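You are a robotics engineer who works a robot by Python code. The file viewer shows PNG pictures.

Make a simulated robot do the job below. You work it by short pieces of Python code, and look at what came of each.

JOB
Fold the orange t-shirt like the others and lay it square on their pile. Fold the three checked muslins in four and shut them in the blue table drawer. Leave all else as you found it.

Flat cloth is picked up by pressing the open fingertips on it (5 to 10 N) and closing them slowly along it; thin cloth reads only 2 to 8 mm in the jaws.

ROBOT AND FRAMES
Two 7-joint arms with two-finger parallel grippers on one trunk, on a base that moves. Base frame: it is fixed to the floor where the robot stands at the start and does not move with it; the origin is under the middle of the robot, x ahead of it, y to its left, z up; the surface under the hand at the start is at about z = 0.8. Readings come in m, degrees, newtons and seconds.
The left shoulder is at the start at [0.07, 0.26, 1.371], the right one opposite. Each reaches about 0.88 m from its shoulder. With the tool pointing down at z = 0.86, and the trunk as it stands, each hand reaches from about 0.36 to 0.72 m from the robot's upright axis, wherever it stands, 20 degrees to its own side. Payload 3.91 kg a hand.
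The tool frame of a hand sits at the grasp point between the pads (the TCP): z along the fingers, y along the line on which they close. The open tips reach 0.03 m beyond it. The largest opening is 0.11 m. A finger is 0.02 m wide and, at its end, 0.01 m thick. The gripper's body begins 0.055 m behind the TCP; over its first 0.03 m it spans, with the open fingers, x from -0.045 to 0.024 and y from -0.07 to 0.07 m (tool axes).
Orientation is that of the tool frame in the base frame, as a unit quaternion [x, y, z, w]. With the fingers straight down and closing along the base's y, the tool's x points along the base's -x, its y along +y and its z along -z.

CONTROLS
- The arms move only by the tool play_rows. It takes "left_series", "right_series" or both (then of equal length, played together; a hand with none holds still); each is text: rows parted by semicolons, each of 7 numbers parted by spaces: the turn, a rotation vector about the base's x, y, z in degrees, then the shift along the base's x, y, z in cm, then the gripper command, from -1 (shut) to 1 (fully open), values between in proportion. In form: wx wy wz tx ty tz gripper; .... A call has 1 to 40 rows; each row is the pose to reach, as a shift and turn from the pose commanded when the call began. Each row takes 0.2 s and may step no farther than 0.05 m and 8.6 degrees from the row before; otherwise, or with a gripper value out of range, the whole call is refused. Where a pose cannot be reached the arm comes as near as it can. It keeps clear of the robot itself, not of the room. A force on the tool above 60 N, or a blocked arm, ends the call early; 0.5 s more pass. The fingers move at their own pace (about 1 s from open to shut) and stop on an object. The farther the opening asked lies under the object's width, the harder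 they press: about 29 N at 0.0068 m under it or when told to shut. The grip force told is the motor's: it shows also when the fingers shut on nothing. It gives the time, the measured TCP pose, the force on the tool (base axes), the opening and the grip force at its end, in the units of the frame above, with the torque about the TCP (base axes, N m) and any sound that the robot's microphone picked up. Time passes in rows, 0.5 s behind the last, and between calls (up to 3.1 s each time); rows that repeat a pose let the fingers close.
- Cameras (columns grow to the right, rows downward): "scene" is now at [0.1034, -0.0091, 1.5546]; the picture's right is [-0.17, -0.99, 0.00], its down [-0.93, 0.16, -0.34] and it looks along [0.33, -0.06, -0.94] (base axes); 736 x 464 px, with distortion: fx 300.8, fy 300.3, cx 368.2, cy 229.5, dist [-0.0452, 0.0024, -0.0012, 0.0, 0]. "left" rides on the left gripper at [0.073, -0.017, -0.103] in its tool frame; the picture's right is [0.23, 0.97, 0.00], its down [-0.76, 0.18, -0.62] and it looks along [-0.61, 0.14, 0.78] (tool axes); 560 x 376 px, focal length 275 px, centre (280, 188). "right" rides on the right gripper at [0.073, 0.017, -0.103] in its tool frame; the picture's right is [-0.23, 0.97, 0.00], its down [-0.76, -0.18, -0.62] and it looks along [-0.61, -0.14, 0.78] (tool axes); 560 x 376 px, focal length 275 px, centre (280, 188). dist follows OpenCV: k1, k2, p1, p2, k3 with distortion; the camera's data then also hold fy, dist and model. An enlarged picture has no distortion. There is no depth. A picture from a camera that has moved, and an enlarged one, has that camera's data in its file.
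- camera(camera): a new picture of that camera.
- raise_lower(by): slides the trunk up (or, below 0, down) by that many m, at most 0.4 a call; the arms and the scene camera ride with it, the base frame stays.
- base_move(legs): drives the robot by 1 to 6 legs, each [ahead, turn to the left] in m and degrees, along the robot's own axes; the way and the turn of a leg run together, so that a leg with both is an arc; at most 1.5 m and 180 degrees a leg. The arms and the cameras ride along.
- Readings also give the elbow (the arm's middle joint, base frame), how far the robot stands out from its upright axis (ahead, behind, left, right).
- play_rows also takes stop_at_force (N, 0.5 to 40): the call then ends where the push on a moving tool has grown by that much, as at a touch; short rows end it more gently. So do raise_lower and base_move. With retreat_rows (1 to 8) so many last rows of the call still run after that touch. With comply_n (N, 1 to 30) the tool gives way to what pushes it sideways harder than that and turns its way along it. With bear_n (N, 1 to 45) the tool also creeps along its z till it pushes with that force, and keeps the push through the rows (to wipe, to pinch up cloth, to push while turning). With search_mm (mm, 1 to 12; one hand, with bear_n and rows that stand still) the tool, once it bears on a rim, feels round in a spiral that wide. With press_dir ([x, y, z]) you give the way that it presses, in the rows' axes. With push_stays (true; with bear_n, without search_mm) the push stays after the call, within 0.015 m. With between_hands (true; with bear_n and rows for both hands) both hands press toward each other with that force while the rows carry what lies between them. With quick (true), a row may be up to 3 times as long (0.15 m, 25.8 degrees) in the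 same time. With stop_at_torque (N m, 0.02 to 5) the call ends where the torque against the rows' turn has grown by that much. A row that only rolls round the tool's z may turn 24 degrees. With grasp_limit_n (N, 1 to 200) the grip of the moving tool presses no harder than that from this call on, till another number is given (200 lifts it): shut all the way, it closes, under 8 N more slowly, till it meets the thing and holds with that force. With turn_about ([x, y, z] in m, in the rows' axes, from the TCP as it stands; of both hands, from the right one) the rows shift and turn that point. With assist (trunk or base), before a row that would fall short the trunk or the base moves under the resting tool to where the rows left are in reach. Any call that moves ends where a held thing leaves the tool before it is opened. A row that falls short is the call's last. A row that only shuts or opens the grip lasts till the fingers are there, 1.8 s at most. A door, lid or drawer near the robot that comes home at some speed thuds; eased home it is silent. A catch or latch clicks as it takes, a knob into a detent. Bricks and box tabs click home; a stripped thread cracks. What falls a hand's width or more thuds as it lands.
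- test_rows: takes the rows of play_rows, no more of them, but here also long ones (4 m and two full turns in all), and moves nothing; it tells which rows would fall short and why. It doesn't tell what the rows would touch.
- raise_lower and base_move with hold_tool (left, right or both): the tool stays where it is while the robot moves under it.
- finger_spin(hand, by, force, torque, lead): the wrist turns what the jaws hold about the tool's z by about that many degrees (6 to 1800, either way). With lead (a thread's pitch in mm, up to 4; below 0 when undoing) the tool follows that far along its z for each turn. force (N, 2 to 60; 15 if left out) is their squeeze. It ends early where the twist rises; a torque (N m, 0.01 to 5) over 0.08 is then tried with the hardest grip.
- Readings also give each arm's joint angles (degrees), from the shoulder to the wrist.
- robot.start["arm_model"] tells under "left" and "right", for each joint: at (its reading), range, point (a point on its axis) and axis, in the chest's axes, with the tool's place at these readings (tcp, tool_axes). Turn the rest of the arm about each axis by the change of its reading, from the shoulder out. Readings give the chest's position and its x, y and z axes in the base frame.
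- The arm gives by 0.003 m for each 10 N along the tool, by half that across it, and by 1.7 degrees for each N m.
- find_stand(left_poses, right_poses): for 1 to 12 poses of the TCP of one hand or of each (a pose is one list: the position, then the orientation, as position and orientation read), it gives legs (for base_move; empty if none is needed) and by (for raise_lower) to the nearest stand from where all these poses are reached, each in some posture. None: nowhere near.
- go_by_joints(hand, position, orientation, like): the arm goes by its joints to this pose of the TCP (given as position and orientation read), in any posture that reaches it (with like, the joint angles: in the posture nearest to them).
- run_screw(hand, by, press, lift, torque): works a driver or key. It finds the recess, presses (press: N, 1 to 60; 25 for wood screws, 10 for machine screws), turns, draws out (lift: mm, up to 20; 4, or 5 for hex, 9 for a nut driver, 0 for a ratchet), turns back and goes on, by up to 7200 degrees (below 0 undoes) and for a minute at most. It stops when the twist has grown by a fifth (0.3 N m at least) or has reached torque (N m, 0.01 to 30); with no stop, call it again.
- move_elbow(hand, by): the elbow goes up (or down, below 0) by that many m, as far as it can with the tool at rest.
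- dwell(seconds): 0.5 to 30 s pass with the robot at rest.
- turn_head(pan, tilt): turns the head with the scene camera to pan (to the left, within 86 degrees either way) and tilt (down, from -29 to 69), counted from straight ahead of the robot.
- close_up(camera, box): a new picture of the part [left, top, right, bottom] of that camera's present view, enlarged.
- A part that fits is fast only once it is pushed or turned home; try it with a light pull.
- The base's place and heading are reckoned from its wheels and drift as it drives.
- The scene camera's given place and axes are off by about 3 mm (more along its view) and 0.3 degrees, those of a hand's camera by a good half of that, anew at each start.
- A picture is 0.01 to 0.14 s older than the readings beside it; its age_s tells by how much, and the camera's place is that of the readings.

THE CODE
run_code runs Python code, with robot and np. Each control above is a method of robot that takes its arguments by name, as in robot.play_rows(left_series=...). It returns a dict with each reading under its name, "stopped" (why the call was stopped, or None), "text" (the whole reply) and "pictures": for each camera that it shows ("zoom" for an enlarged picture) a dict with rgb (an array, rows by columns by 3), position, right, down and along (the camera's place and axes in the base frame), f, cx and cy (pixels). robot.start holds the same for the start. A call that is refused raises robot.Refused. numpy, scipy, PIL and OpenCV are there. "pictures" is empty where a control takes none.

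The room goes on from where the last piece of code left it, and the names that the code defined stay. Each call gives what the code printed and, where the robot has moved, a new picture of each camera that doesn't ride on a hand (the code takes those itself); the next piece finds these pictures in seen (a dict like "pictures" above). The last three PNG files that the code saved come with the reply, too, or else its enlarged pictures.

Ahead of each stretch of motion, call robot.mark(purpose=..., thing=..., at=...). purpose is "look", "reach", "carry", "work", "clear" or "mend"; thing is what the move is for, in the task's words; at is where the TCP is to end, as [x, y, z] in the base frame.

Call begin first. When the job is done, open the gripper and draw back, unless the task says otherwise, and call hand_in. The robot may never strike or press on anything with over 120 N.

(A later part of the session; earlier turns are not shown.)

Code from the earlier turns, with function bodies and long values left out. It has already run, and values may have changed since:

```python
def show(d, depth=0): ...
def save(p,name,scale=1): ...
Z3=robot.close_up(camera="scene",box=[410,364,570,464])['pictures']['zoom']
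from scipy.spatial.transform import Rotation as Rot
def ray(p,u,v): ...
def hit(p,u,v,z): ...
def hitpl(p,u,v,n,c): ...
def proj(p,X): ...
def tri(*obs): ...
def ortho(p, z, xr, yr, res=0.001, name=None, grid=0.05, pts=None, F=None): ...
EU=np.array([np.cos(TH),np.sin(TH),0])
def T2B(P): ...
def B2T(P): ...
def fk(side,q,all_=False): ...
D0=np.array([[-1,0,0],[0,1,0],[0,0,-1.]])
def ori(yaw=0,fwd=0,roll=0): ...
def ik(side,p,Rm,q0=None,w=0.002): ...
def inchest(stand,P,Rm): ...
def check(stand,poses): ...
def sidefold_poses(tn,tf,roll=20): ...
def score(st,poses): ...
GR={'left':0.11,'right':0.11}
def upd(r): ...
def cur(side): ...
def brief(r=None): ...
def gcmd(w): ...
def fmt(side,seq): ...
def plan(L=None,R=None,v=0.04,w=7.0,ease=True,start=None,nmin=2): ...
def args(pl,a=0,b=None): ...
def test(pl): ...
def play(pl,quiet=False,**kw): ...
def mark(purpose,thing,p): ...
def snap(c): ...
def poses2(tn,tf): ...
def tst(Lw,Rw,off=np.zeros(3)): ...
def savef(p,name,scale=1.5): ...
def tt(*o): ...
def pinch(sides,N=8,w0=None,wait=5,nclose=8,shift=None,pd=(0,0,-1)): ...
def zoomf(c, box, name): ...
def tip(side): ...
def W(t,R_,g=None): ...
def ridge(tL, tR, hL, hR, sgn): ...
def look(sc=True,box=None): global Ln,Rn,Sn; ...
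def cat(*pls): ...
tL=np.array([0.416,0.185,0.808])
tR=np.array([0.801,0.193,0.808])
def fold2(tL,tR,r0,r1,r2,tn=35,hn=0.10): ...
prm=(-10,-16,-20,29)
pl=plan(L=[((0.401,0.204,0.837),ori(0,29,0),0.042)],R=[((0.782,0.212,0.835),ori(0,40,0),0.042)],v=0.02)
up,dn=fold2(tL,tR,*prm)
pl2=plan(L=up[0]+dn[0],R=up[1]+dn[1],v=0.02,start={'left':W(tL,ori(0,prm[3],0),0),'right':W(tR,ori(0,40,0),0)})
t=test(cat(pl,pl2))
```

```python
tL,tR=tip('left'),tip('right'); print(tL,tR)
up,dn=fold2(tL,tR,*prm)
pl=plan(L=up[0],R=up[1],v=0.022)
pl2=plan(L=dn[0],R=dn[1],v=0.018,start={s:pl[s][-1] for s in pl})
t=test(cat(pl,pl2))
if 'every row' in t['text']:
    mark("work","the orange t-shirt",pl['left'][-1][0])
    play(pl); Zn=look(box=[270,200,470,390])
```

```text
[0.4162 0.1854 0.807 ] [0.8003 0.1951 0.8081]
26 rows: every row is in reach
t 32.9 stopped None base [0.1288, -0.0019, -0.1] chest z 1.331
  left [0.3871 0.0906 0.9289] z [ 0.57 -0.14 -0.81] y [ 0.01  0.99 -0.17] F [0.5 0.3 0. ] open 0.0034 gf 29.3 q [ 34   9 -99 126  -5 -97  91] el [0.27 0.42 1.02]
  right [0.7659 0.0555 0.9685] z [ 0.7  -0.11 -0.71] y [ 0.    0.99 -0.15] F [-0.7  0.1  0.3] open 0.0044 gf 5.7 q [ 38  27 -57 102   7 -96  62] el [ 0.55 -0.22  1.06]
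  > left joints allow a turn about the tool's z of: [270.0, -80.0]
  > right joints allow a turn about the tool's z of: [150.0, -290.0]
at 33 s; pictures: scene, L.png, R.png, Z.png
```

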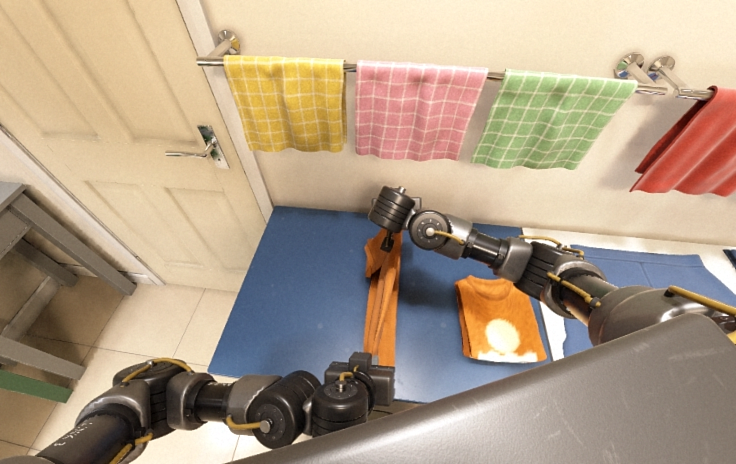

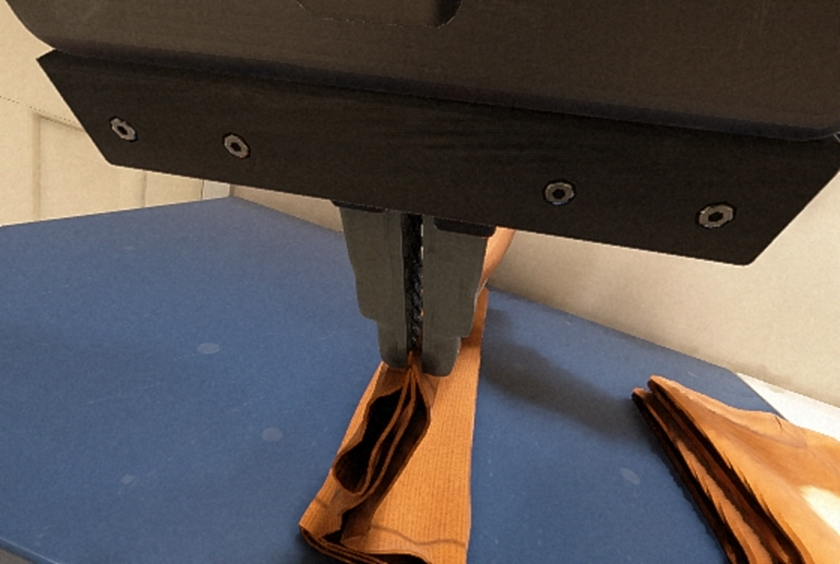

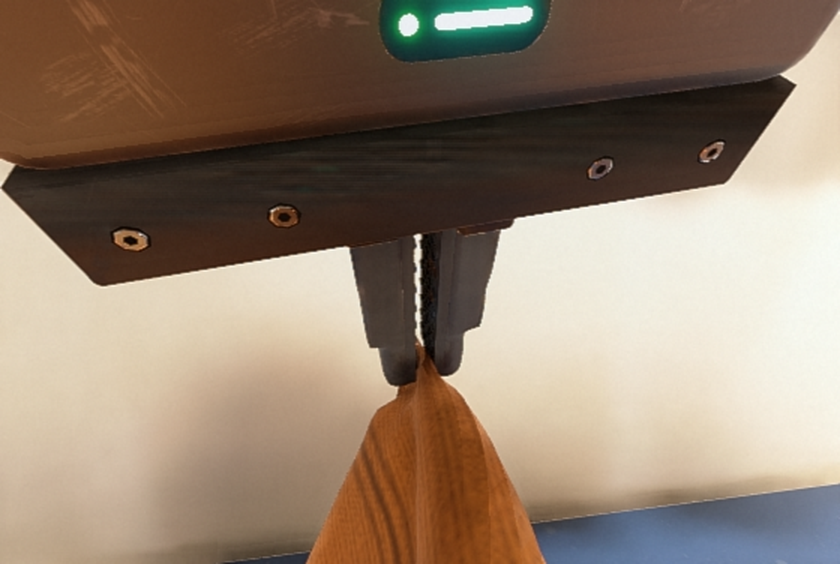

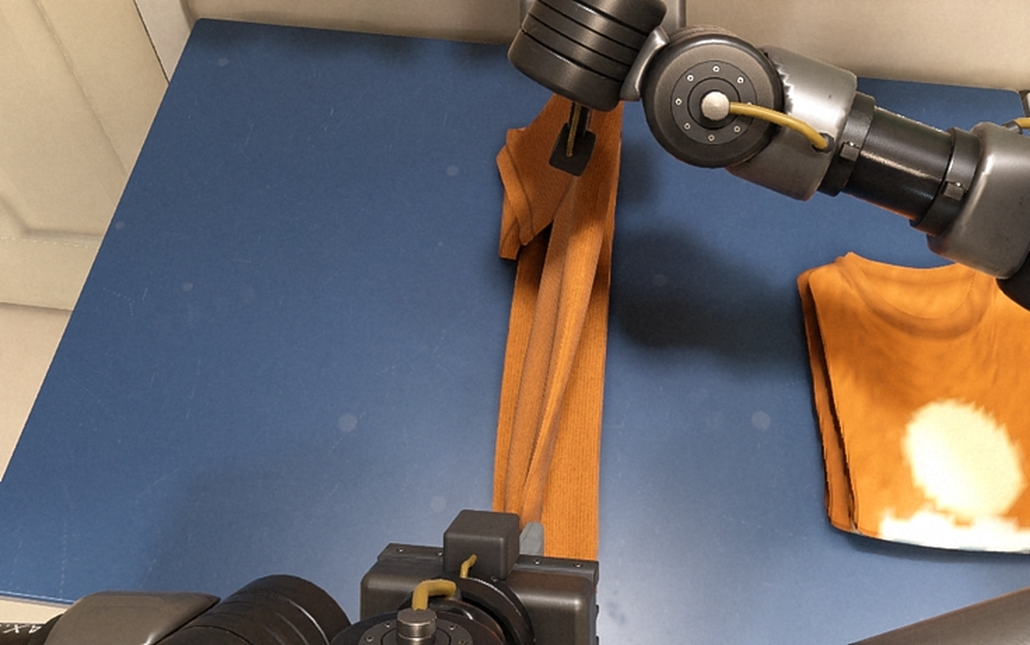

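```python
Za=robot.close_up(camera='scene',box=[335,220,435,300])['pictures']['zoom']; save(Za,'Z.png',1.5)
Zp=robot.close_up(camera='scene',box=[420,265,580,375])['pictures']['zoom']; save(Zp,'Z2.png',1.5)
Lp=Ln
z=zoomf('left',[240,330,560,564],'zl.png')
```

```text
at 33 s; pictures: Z.png, Z2.png, zl.png
```

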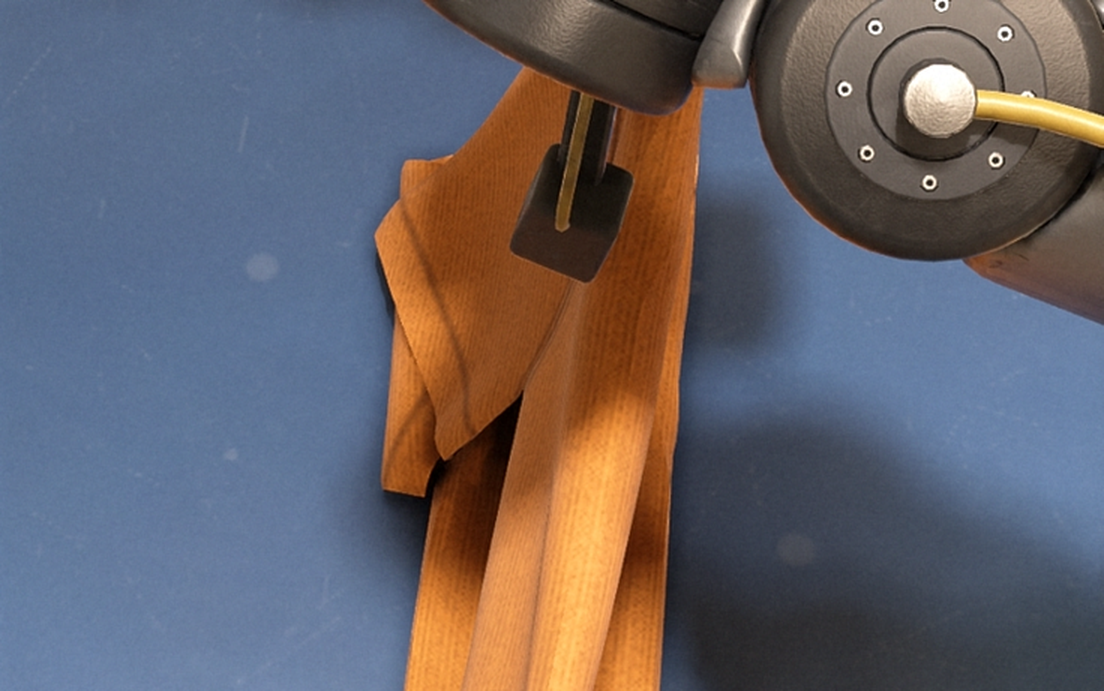

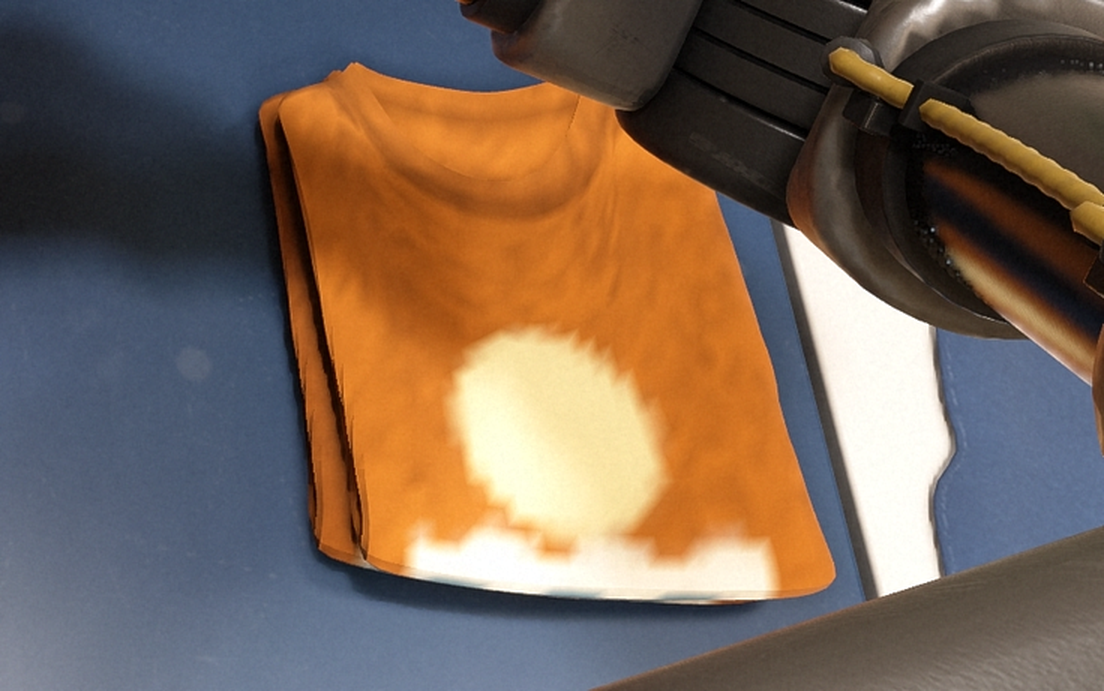

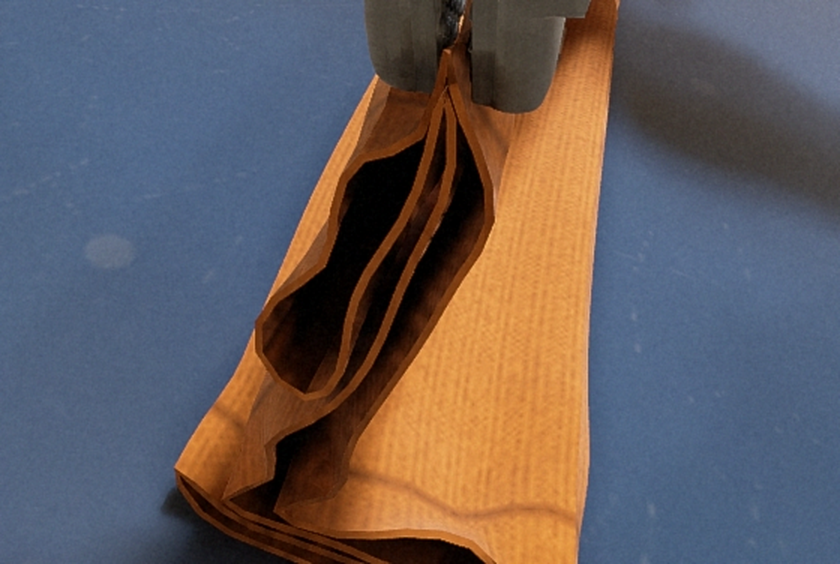

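```python
def hz(z_,x,y,zz): return np.round(B2T(hit(z_,560-x/1.5,376-y/1.5,zz)),3)
def hzu(z_,x,y,u): return np.round(B2T(hitpl(z_,560-x/1.5,376-y/1.5,EU,u)),3)
def hs(Z,x,y,zz,s=1.5): return np.round(B2T(hit(Z,x/s,y/s,zz)),3)
print(tip('left'),tip('right'))
for u_ in (0.385,0.395):
    print('u',u_,'flap1 edge',hzu(z,177,468,u_),'back foot',hzu(z,226,497,u_),'front foot',hzu(z,290,520,u_),'flap2 end',hzu(z,300,397,u_),'crest',hzu(z,448,52,u_))
for zz in (0.81,0.825,0.84):
    print(zz,'tip2',hs(Za,375,237,zz),'corner2',hs(Za,443,458,zz),'sleeve1',hs(Za,384,488,zz),hs(Za,404,162,zz),'flap1 edge',hs(Za,415,620,zz),'fold1',hs(Za,665,600,zz),hs(Za,688,300,zz))
print('pile')
print(tt((Lp,560-652/1.5,376-376/1.5),(Zp,283/1.5,100/1.5)))
print(tt((Lp,560-634/1.5,376-391/1.5),(Zp,261/1.5,106/1.5)))
```

```text
[0.4041 0.0863 0.9045] [0.7868 0.0523 0.9472]
u 0.385 flap1 edge [0.385 0.108 0.824] back foot [0.385 0.098 0.822] front foot [0.385 0.087 0.823] flap2 end [0.385 0.092 0.848] crest [0.385 0.087 0.912]
u 0.395 flap1 edge [0.395 0.11  0.811] back foot [0.395 0.1   0.809] front foot [0.395 0.088 0.81 ] flap2 end [0.395 0.093 0.837] crest [0.395 0.088 0.906]
0.81 tip2 [0.737 0.145 0.81 ] corner2 [0.655 0.113 0.81 ] sleeve1 [0.642 0.13  0.81 ] [0.77  0.139 0.81 ] flap1 edge [0.597 0.115 0.81 ] fold1 [0.613 0.039 0.81 ] [0.724 0.038 0.81 ]
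0.825 tip2 [0.727 0.143 0.825] corner2 [0.646 0.112 0.825] sleeve1 [0.633 0.129 0.825] [0.759 0.138 0.825] flap1 edge [0.59  0.114 0.825] fold1 [0.605 0.04  0.825] [0.714 0.039 0.825]
0.84 tip2 [0.717 0.142 0.84 ] corner2 [0.637 0.111 0.84 ] sleeve1 [0.625 0.128 0.84 ] [0.748 0.136 0.84 ] flap1 edge [0.583 0.113 0.84 ] fold1 [0.598 0.041 0.84 ] [0.704 0.039 0.84 ]
pile
(array([ 0.6394, -0.1146,  0.8381]), array([0.0006, 0.0006]))
(array([ 0.6486, -0.1115,  0.8142]), array([0.001, 0.001]))
at 33 s; pictures: none, as the robot has not moved
```

```python
a=np.array([0.402,0.072,0.928]); b=np.array([0.782,0.068,0.992]); print(np.linalg.norm(b-a),np.linalg.norm(tip('right')-tip('left')))
pl=plan(L=[W(a,ori(0,38,-10),0)],R=[W(b,ori(0,46,-10),0)],v=0.018)
def down2(a,b):
    Lw=[W((0.406,0.105,0.908),ori(0,36,-14),0),W((0.412,0.150,0.868),ori(0,33,-17),0),W((0.416,0.210,0.821),ori(0,29,-20),0)]
    Rw=[W((0.788,0.115,0.962),ori(0,45,-13),0),W((0.797,0.165,0.893),ori(0,42,-15),0),W((0.802,0.219,0.822),ori(0,40,-16),0)]
    return Lw,Rw
Lw,Rw=down2(a,b)
pl2=plan(L=Lw,R=Rw,v=0.018,start={s:pl[s][-1] for s in pl})
t=test(cat(pl,pl2))
if 'every row' in t['text']:
    mark("work","the orange t-shirt",pl['left'][-1][0])
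    play(pl); look()
    Za=robot.close_up(camera='scene',box=[325,210,445,300])['pictures']['zoom']; save(Za,'Z.png',1.5)
```

```text
0.38537254702430473 0.38650852660483126
20 rows: every row is in reach
t 34.7 stopped None base [0.1288, -0.0019, -0.1] chest z 1.331
  left [0.3833 0.0757 0.9515] z [ 0.62 -0.14 -0.77] y [-0.    0.98 -0.18] F [ 0.4 -0.1  0.1] open 0.0034 gf 29.8 q [  38    5 -103  128   -9 -102  100] el [0.3  0.4  1.03]
  right [0.7609 0.0714 1.0122] z [ 0.72 -0.13 -0.69] y [ 0.01  0.98 -0.17] F [-0.6 -0.  -0.1] open 0.0044 gf 5.4 q [  42   25  -59  105    6 -103   62] el [ 0.56 -0.2   1.08]
  > left joints allow a turn about the tool's z of: [90.0, -70.0]
  > right joints allow a turn about the tool's z of: [140.0, -60.0]
at 35 s; pictures: scene, L.png, R.png, Z.png
```

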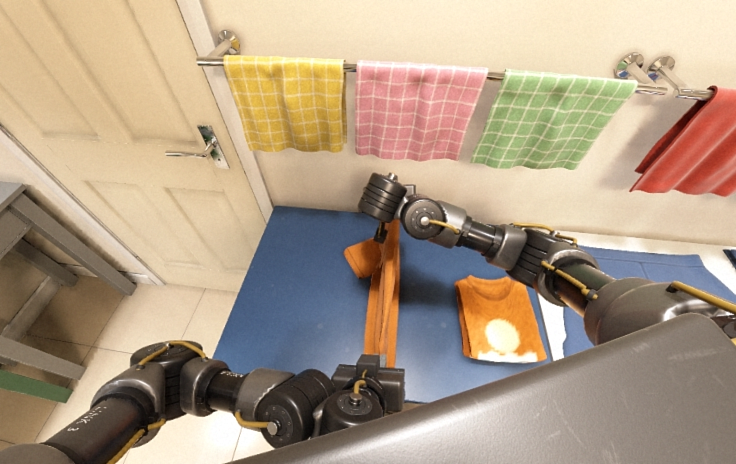

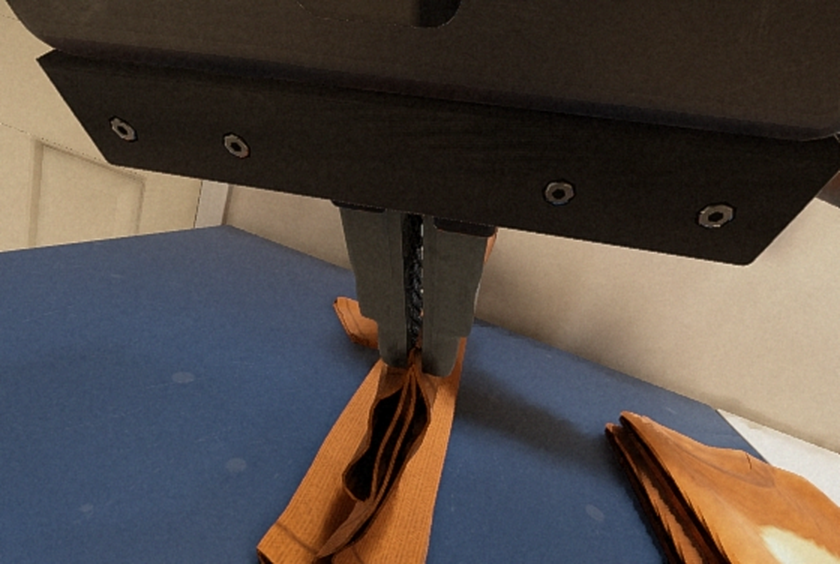

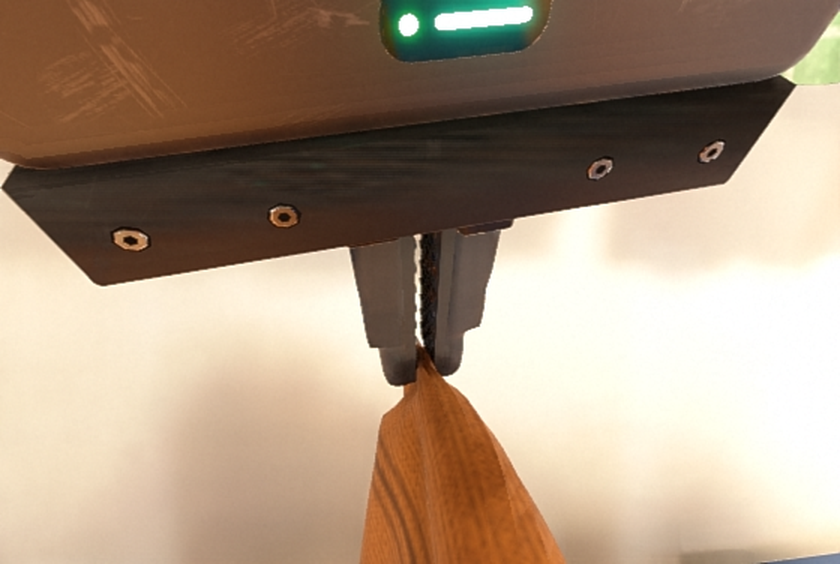

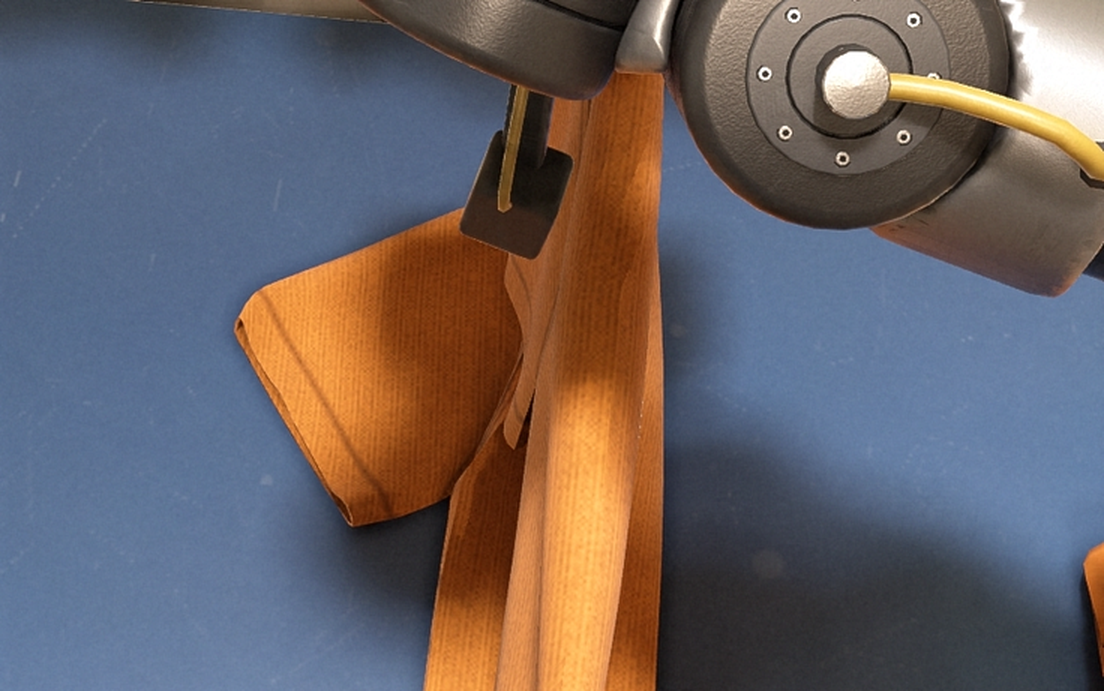

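```python
for zz in (0.805,0.82,0.835):
    print(zz,'tip1',hs(Za,236,328,zz),'corner1',hs(Za,352,526,zz),'tip2',hs(Za,506,280,zz),'corner2',hs(Za,512,448,zz),'flap1 edge',hs(Za,433,620,zz),'fold1',hs(Za,660,620,zz),hs(Za,660,300,zz))
print(tt((Ln,560-333/1.5,376-303/1.5),(Za,236/1.5,328/1.5)))
print(tip('left'),tip('right'))
```

```text
0.805 tip1 [0.715 0.203 0.805] corner1 [0.636 0.147 0.805] tip2 [0.749 0.103 0.805] corner2 [0.674 0.094 0.805] flap1 edge [0.603 0.114 0.805] fold1 [0.612 0.036 0.805] [0.746 0.043 0.805]
0.82 tip1 [0.705 0.2   0.82 ] corner1 [0.628 0.146 0.82 ] tip2 [0.738 0.102 0.82 ] corner2 [0.666 0.093 0.82 ] flap1 edge [0.595 0.114 0.82 ] fold1 [0.604 0.037 0.82 ] [0.736 0.044 0.82 ]
0.835 tip1 [0.695 0.198 0.835] corner1 [0.62  0.145 0.835] tip2 [0.728 0.102 0.835] corner2 [0.657 0.093 0.835] flap1 edge [0.588 0.113 0.835] fold1 [0.597 0.038 0.835] [0.726 0.045 0.835]
(array([0.7147, 0.2029, 0.8048]), array([0., 0.]))
[0.4019 0.0715 0.9283] [0.7824 0.0677 0.9916]
at 35 s; pictures: none, as the robot has not moved
```

```python
def pair(um,vL,zL,vR,zR,d):
    du=np.sqrt(d*d-(vL-vR)**2-(zL-zR)**2); return np.array([um-du/2,vL,zL]),np.array([um+du/2,vR,zR])
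Lw=[];Rw=[]
for um,vL,zL,vR,zR,tl,rl,tr,rr in ((0.594,0.080,0.918,0.079,0.977,38,-12,46,-11),(0.598,0.118,0.895,0.135,0.961,37,-15,46,-14),(0.604,0.160,0.860,0.180,0.893,33,-18,43,-15),(0.608,0.207,0.821,0.216,0.822,29,-20,40,-16)):
    a,b=pair(um,vL,zL,vR,zR,0.386)
    Lw.append(W(a,ori(0,tl,rl),0)); Rw.append(W(b,ori(0,tr,rr),0))
pl=plan(L=Lw,R=Rw,v=0.018); t=test(pl)
if 'every row' in t['text']:
    mark("work","the orange t-shirt",pl['left'][-1][0])
    play(pl); Zn=look(box=[270,200,470,390])
```

```text
16 rows: every row is in reach
t 39.7 stopped None base [0.1288, -0.0019, -0.1] chest z 1.3311
  left [0.4009 0.2159 0.8456] z [ 0.49 -0.29 -0.82] y [-0.    0.94 -0.34] F [0.2 0.5 0. ] open 0.0034 gf 29.0 q [  56   27 -122  121   -2  -58  114] el [0.3  0.56 1.12]
  right [0.7811 0.2224 0.8438] z [ 0.65 -0.2  -0.74] y [-0.01  0.96 -0.27] F [-0.7 -0.5  0.2] open 0.0044 gf 5.9 q [ 48  -7 -68  40   4 -74  70] el [0.52 0.   1.09]
  > left joints allow a turn about the tool's z of: [300.0, -70.0]
  > right joints allow a turn about the tool's z of: [90.0, -300.0]
at 40 s; pictures: scene, L.png, R.png, Z.png
```

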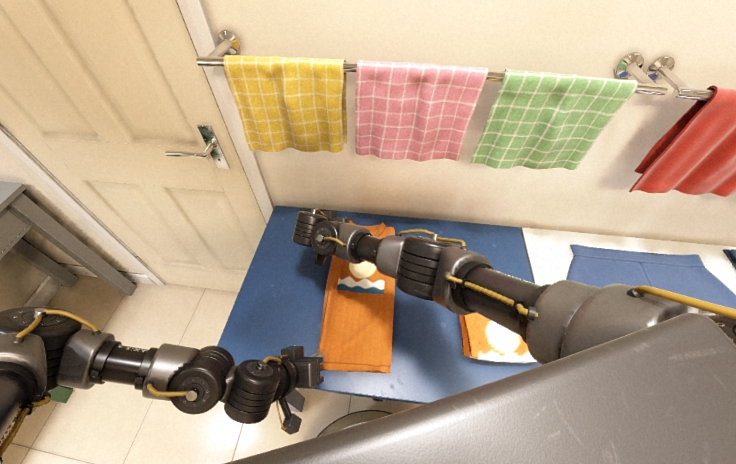

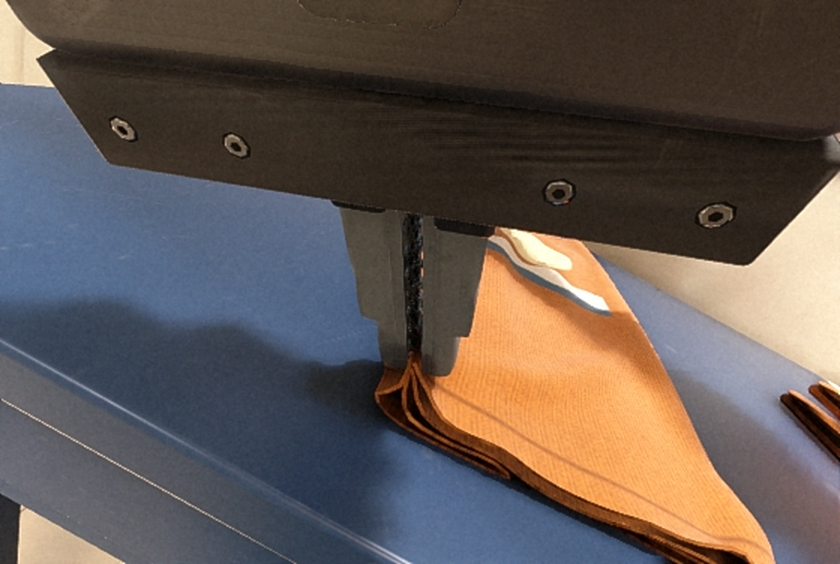

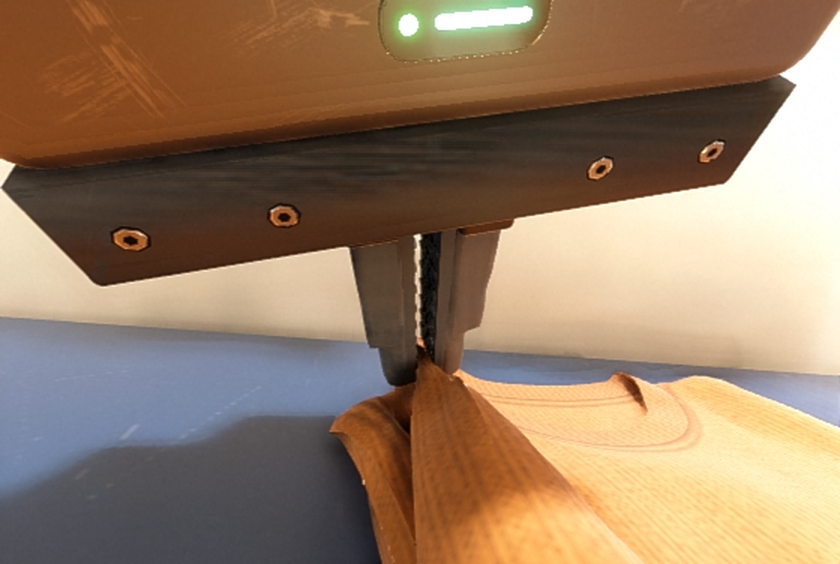

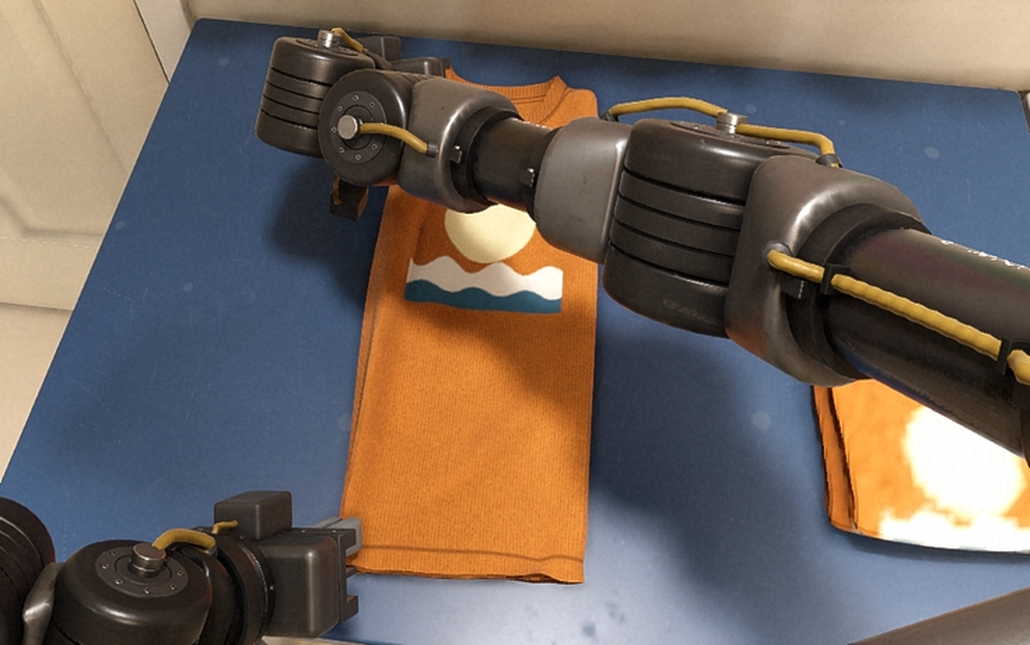

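```python
ortho(Zn,0.815,(0.35,0.88),(-0.02,0.32),res=0.0006,name='o0.png',F=T2B,grid=0.02);
zr=zoomf('right',[290,330,640,564],'zr.png')
for zz in (0.805,0.815):
    print(zz,hz(Rn,333,430,zz),hz(Rn,382,560,zz),hz(Rn,700,377,zz),hz(Rn,840,435,zz))
print(tip('left'),tip('right'))
```

```text
0.805 [0.772 0.246 0.805] [0.727 0.235 0.805] [0.834 0.061 0.805] [0.779 0.05  0.805]
0.815 [0.755 0.246 0.815] [0.716 0.237 0.815] [0.807 0.09  0.815] [0.76  0.081 0.815]
[0.4154 0.2071 0.8209] [0.8005 0.2162 0.8217]
at 40 s; pictures: o0.png, zr.png
```

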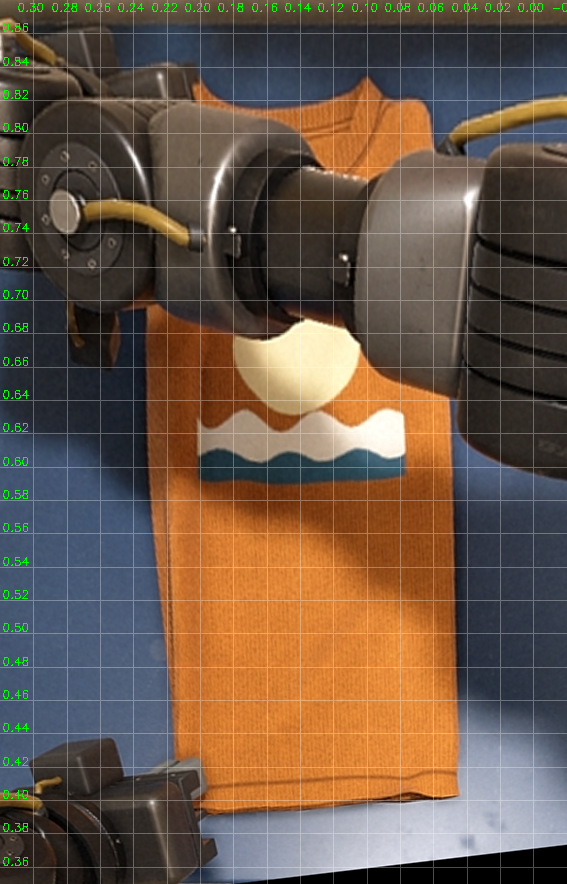

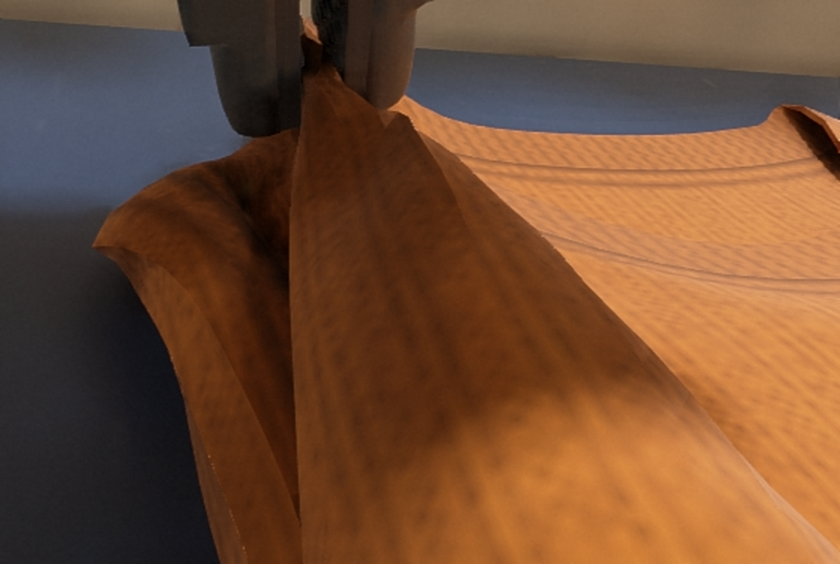

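```python
ortho(Zp,0.84,(0.40,0.72),(-0.36,-0.06),res=0.0005,name='o0.png',F=T2B,grid=0.02);
ortho(Z3,0.84,(0.40,0.72),(-0.36,-0.06),res=0.0005,name='o1.png',F=T2B,grid=0.02);
P=[('h L','left',(0.61,0.215,0.832),ori(-90,0,-20)),('h R','right',(0.61,0.062,0.832),ori(90,0,20))]
check((0.12,0.046,21.7,1.331),P)
P=[('u L','left',(0.59,0.215,0.99),ori(-90,35,-20)),('u R','right',(0.59,0.062,0.99),ori(90,35,20))]
check((0.12,0.046,21.7,1.331),P)
P=[('pu L','left',(0.68,-0.13,1.09),ori(-90,45,-20)),('pu R','right',(0.68,-0.28,1.09),ori(90,45,20)),('p L','left',(0.44,-0.14,0.88),ori(-90,30,-20)),('p R','right',(0.44,-0.29,0.88),ori(90,30,20))]
for ph in (0,-10): check((0.12,0.046,ph,1.425),P)
```

```text
h L        left  err 0.0001 marg   7.5 [ 36 -16   0  47 -72 -83 -31] elbow [0.35 0.31 1.05]
h R        right err 0.0000 marg  12.1 [   7  -11   -3   99   43 -101 -107] elbow [ 0.33 -0.07  0.97]
u L        left  err 0.0000 marg  33.4 [ 70  19 -91 110 -51 -43  54] elbow [0.37 0.53 1.2 ]
u R        right err 0.0000 marg   9.9 [ 15  27 -47 134   4 -96 -13] elbow [ 0.44 -0.27  1.  ]
pu L       left  err 0.0000 marg  13.8 [ 52  -9 -75  79 -24 -74  24] elbow [0.49 0.22 1.21]
pu R       right err 0.0000 marg  30.8 [ 22  51 -25 113 -49 -39  17] elbow [ 0.31 -0.5   1.2 ]
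p L        left  err 0.0000 marg  13.6 [ 20  -9 -95  77  31 -66 -18] elbow [0.31 0.21 1.08]
p R        right err 0.0000 marg  32.1 [ -3  63 -58 112   1 -27  -5] elbow [ 0.2  -0.54  1.23]
pu L       left  err 0.0000 marg  24.1 [ 49   1 -69  90 -26 -82  27] elbow [0.52 0.22 1.18]
pu R       right err 0.0000 marg  35.0 [ 37  40 -40 104 -49 -38  13] elbow [ 0.3  -0.48  1.2 ]
p L        left  err 0.0000 marg  19.0 [ 22  -4 -96  82  41 -71 -16] elbow [0.36 0.21 1.08]
p R        right err 0.0000 marg  36.1 [  0  50 -42 108 -23 -30 -10] elbow [ 0.12 -0.5   1.17]
at 40 s; pictures: o0.png, o1.png
```

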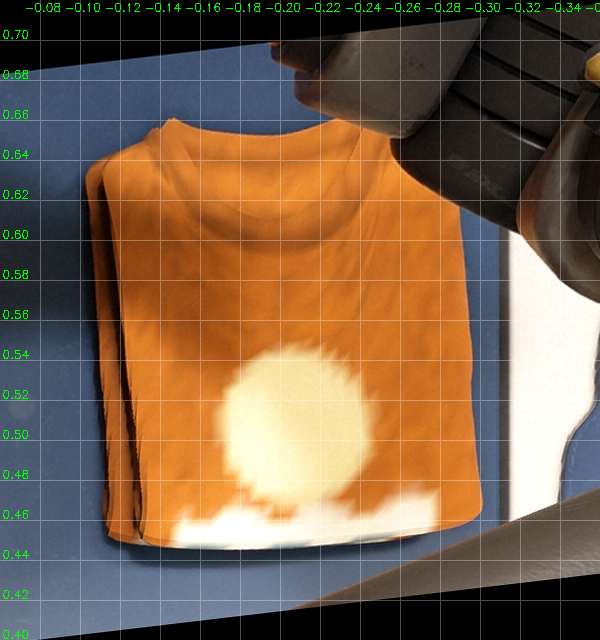

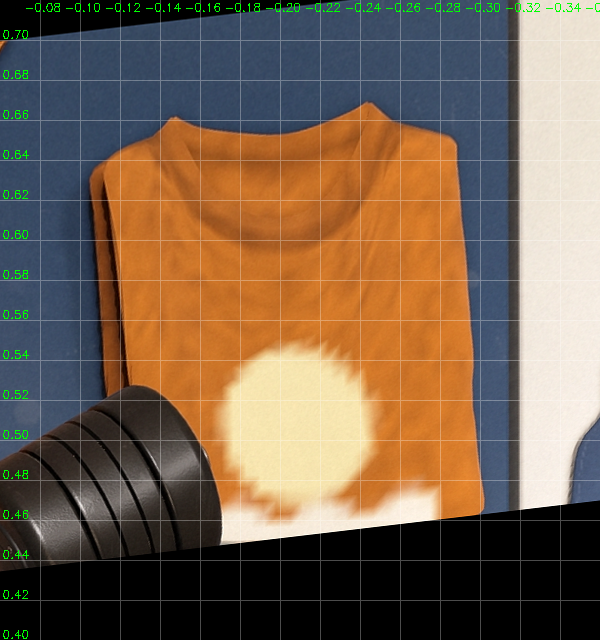

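```python
pL,RL=cur('left'); pR,RR=cur('right')
pl1=plan(L=[(pL,RL,0.018)],R=[(pR,RR,0.018)],ease=False,nmin=2)
st={s:pl1[s][-1] for s in pl1}
def mk(rl,rr):
    hL=W((0.61,0.205,0.865),ori(-90,0,-rl),0.045); hR=W((0.61,0.072,0.865),ori(90,0,rr),0.045)
    pl2=plan(L=[(pL+[0,0.008,0.02],RL,0.026),((0.44,0.245,0.89),ori(-25,22,-20),0.035),((0.52,0.24,0.90),ori(-60,10,-20),0.045),hL],
         R=[(pR+[-0.003,0.005,0.02],RR,0.026),((0.74,0.17,0.895),ori(15,32,-5),0.035),((0.66,0.08,0.905),ori(55,15,10),0.045),hR],v=0.04,start=st)
    pl3=plan(L=[W((0.61,0.205,0.81),ori(-90,0,-rl),0.045),W((0.61,0.205,0.87),ori(-90,8,-rl),0.0),W((0.61,0.205,0.97),ori(-90,35,-rl),0.0)],
             R=[W((0.61,0.072,0.81),ori(90,0,rr),0.045),W((0.61,0.072,0.87),ori(90,8,rr),0.0),W((0.61,0.072,0.97),ori(90,35,rr),0.0)],start={s:pl2[s][-1] for s in pl2})
    return cat(pl1,pl2),pl3
for rl,rr in ((20,20),(25,25)):
    pl,pl3=mk(rl,rr); t=test(pl); t=test(cat(pl,pl3))
```

```text
21 rows: every row is in reach
30 rows: every row is in reach
21 rows: right hand would fall short: row 20 (row 20: the arm would meet the robot's body; short by 0.005 m and 5.0 degrees; another posture of the arm reaches the last pose; with assist the robot looks for a place from which the rows are in reach)
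30 rows: right hand would fall short: row 20 (row 20: the arm would meet the robot's body; short by 0.005 m and 5.0 degrees; another posture of the arm reaches the last pose; with assist the robot looks for a place from which the rows are in reach)
at 40 s; pictures: scene
```

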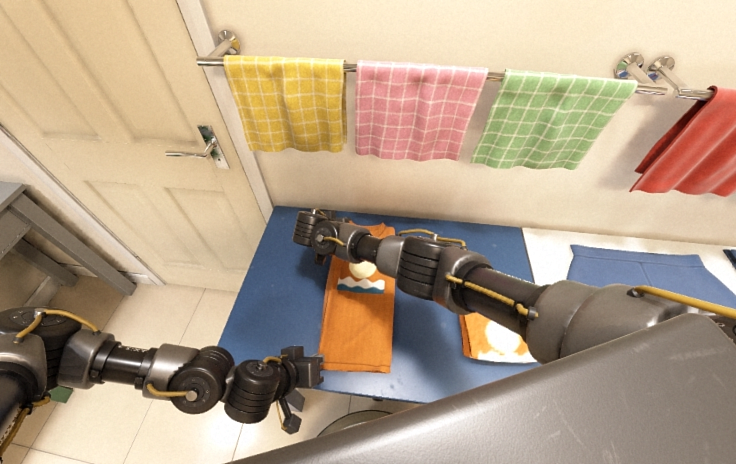

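```python
def ori2(yaw=0,roll=0,fwd=0,yaw2=0):
    return Rot.from_euler('z',yaw2,degrees=True).as_matrix()@Rot.from_euler('y',-fwd,degrees=True).as_matrix()@Rot.from_euler('x',roll,degrees=True).as_matrix()@Rot.from_euler('z',yaw,degrees=True).as_matrix()@D0
pl,pl3=mk(20,20)
mark("reach","the orange t-shirt",pl['left'][-1][0])
play(pl); Zn=look(box=[250,200,490,390])
```

```text
t 45.9 stopped None base [0.1288, -0.0019, -0.1] chest z 1.3318
  left [0.6097 0.2152 0.8935] z [-0.   -0.34 -0.94] y [ 1. -0. -0.] F [0.1 0.1 0.3] open 0.0445 gf 0.1 q [  85   -1 -127   73  -36   17   59] el [0.45 0.42 1.28]
  right [0.6103 0.0617 0.8936] z [ 0.    0.34 -0.94] y [-1.  0.  0.] F [ 0.1 -0.4  0. ] open 0.046 gf 0.1 q [   8   -9   -4  109   28 -111  -89] el [ 0.34 -0.08  0.97]
  > left joints allow a turn about the tool's z of: [240.0, -150.0]
  > right joints allow a turn about the tool's z of: [40.0, 0.0]
at 46 s; pictures: scene, L.png, R.png, Z.png
```

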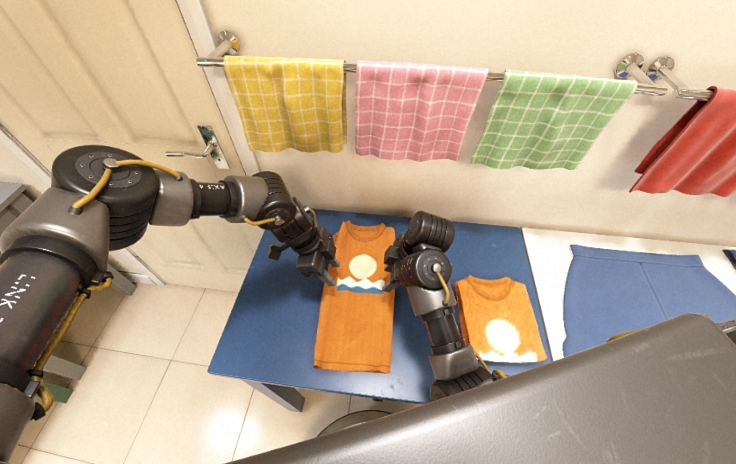

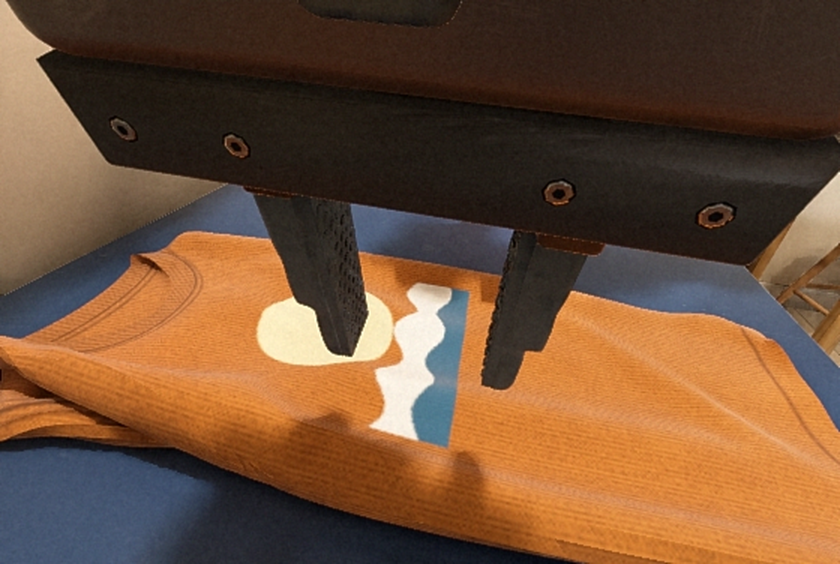

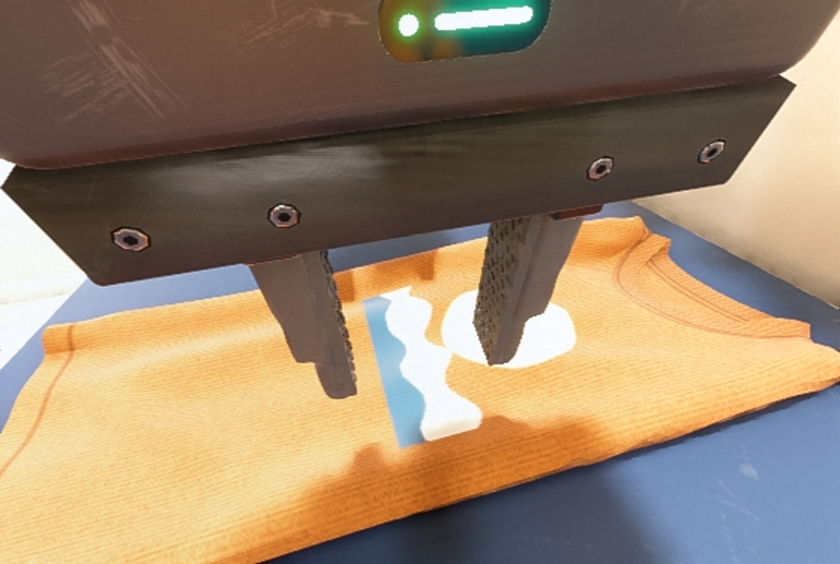

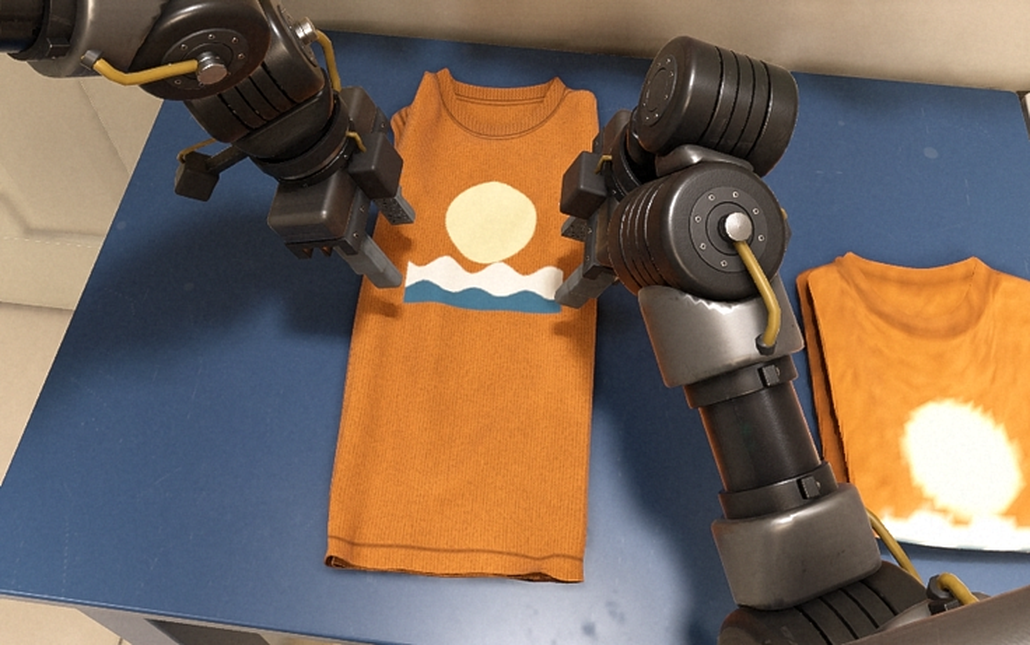

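```python
def fl(p,x,y): return (p,560-x/1.5,376-y/1.5)
print('wave BL',tt(fl(Ln,450,447),(Zn,405/1.4,301/1.4)))
print('wave BR',tt(fl(Ln,469,291),fl(Rn,401,446)))
ortho(Zn,0.812,(0.35,0.88),(-0.02,0.32),res=0.0006,name='o0.png',F=T2B,grid=0.02);
for zz in (0.805,0.812): print(hz(Ln,400,528,zz),hz(Ln,480,547,zz),hz(Rn,450,504,zz))
```

```text
wave BL (array([0.5916, 0.2005, 0.8112]), array([0.0006, 0.0006]))
wave BR (array([0.5982, 0.0738, 0.812 ]), array([0.0009, 0.0009]))
[0.604 0.236 0.805] [0.574 0.235 0.805] [0.613 0.048 0.805]
[0.603 0.24  0.812] [0.575 0.239 0.812] [0.612 0.044 0.812]
at 46 s; pictures: o0.png
```

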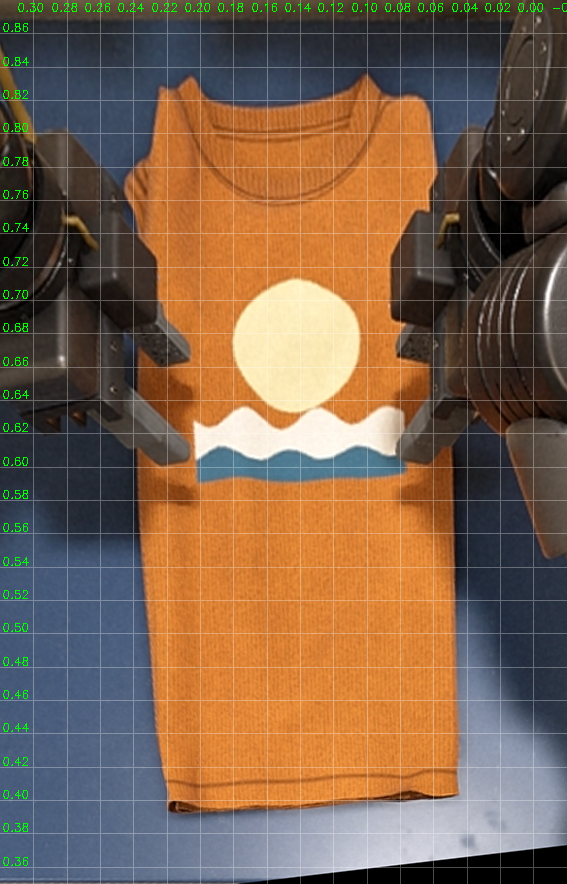

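```python
def pinch(sides,N=8,wait=3,nclose=6,shift=None,pd=(0,0,-1),wlast=0.013):
    a={}
    for s in sides:
        w=GR[s]; rows=['0 0 0 0 0 0 %.3f'%gcmd(w)]*wait
        ws=list(np.linspace(w,wlast,nclose+1)[1:])+[0,0]
        for wi in ws:
            d=T2B(shift[s])*100*min(1,(w-wi)/(w-0.004)) if shift and s in shift else np.zeros(3)
            rows.append('0 0 0 %.3f %.3f %.3f %.3f'%(*d,gcmd(wi)))
        rows+=[rows[-1]]
        a[s+'_series']='; '.join(rows); GR[s]=0.0
    r=upd(robot.play_rows(**a,bear_n=N,press_dir=list(pd))); brief(r); return r
aL=np.array([0.604,0.208,0.816]); aR=np.array([0.609,0.077,0.816])
pl=plan(L=[W(aL,ori2(-90,-20,0,2),0.05)],R=[W(aR,ori2(90,19,0,2),0.05)],v=0.02)
Lw=[W(aL+[0,0,0.05],ori2(-90,-20,5,2),0),W(aL+[0,0,0.15],ori2(-90,-20,35,2),0)]
Rw=[W(aR+[0,0,0.05],ori2(90,19,5,2),0),W(aR+[0,0,0.15],ori2(90,19,35,2),0)]
pl3=plan(L=Lw,R=Rw,v=0.025,start={s:pl[s][-1] for s in pl})
t=test(cat(pl,pl3))
if 'every row' in t['text']:
    mark("reach","the orange t-shirt",pl['left'][-1][0])
    play(pl)
    mark("work","the orange t-shirt",pl['left'][-1][0]-[0,0,0.006])
    pinch(['left','right'],N=9,wait=4,nclose=7)
    Zn=look(box=[250,200,490,390])
```

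```text
14 rows: every row is in reach
t 47.7 stopped None base [0.1288, -0.0019, -0.1] chest z 1.331
  left [0.6044 0.218  0.8441] z [ 0.01 -0.35 -0.94] y [ 1.    0.03 -0.  ] F [-0.1  0.6  0.3] open 0.0486 gf 0.1 q [  78   -1 -126   67  -36   14   55] el [0.44 0.42 1.24]
  right [0.6094 0.0674 0.8443] z [-0.01  0.32 -0.95] y [-1.   -0.03  0.  ] F [-0.2 -0.2 -0.1] open 0.0489 gf 0.0 q [   8   -9   -7  100   42 -104 -103] el [ 0.34 -0.08  0.96]
  > left joints allow a turn about the tool's z of: [240.0, -170.0]
  > right joints allow a turn about the tool's z of: [60.0, 0.0]
t 57.1 stopped None base [0.1288, -0.0019, -0.1] chest z 1.331
  left [0.6029 0.218  0.8355] z [ 0.02 -0.34 -0.94] y [1.   0.03 0.  ] F [-0.1 -0.2  8.7] open 0.007 gf 11.2 q [  77   -2 -126   65  -36   14   54] el [0.44 0.42 1.23]
  right [0.6087 0.0677 0.8348] z [-0.01  0.33 -0.94] y [-1.   -0.04 -0.01] F [-0.3  0.1  9.3] open 0.0065 gf 11.1 q [   8  -10   -4   99   41 -102 -106] el [ 0.33 -0.07  0.97]
  > left joints allow a turn about the tool's z of: [240.0, -190.0]
  > right joints allow a turn about the tool's z of: [70.0, 0.0]
at 57 s; pictures: scene, L.png, R.png, Z.png
```

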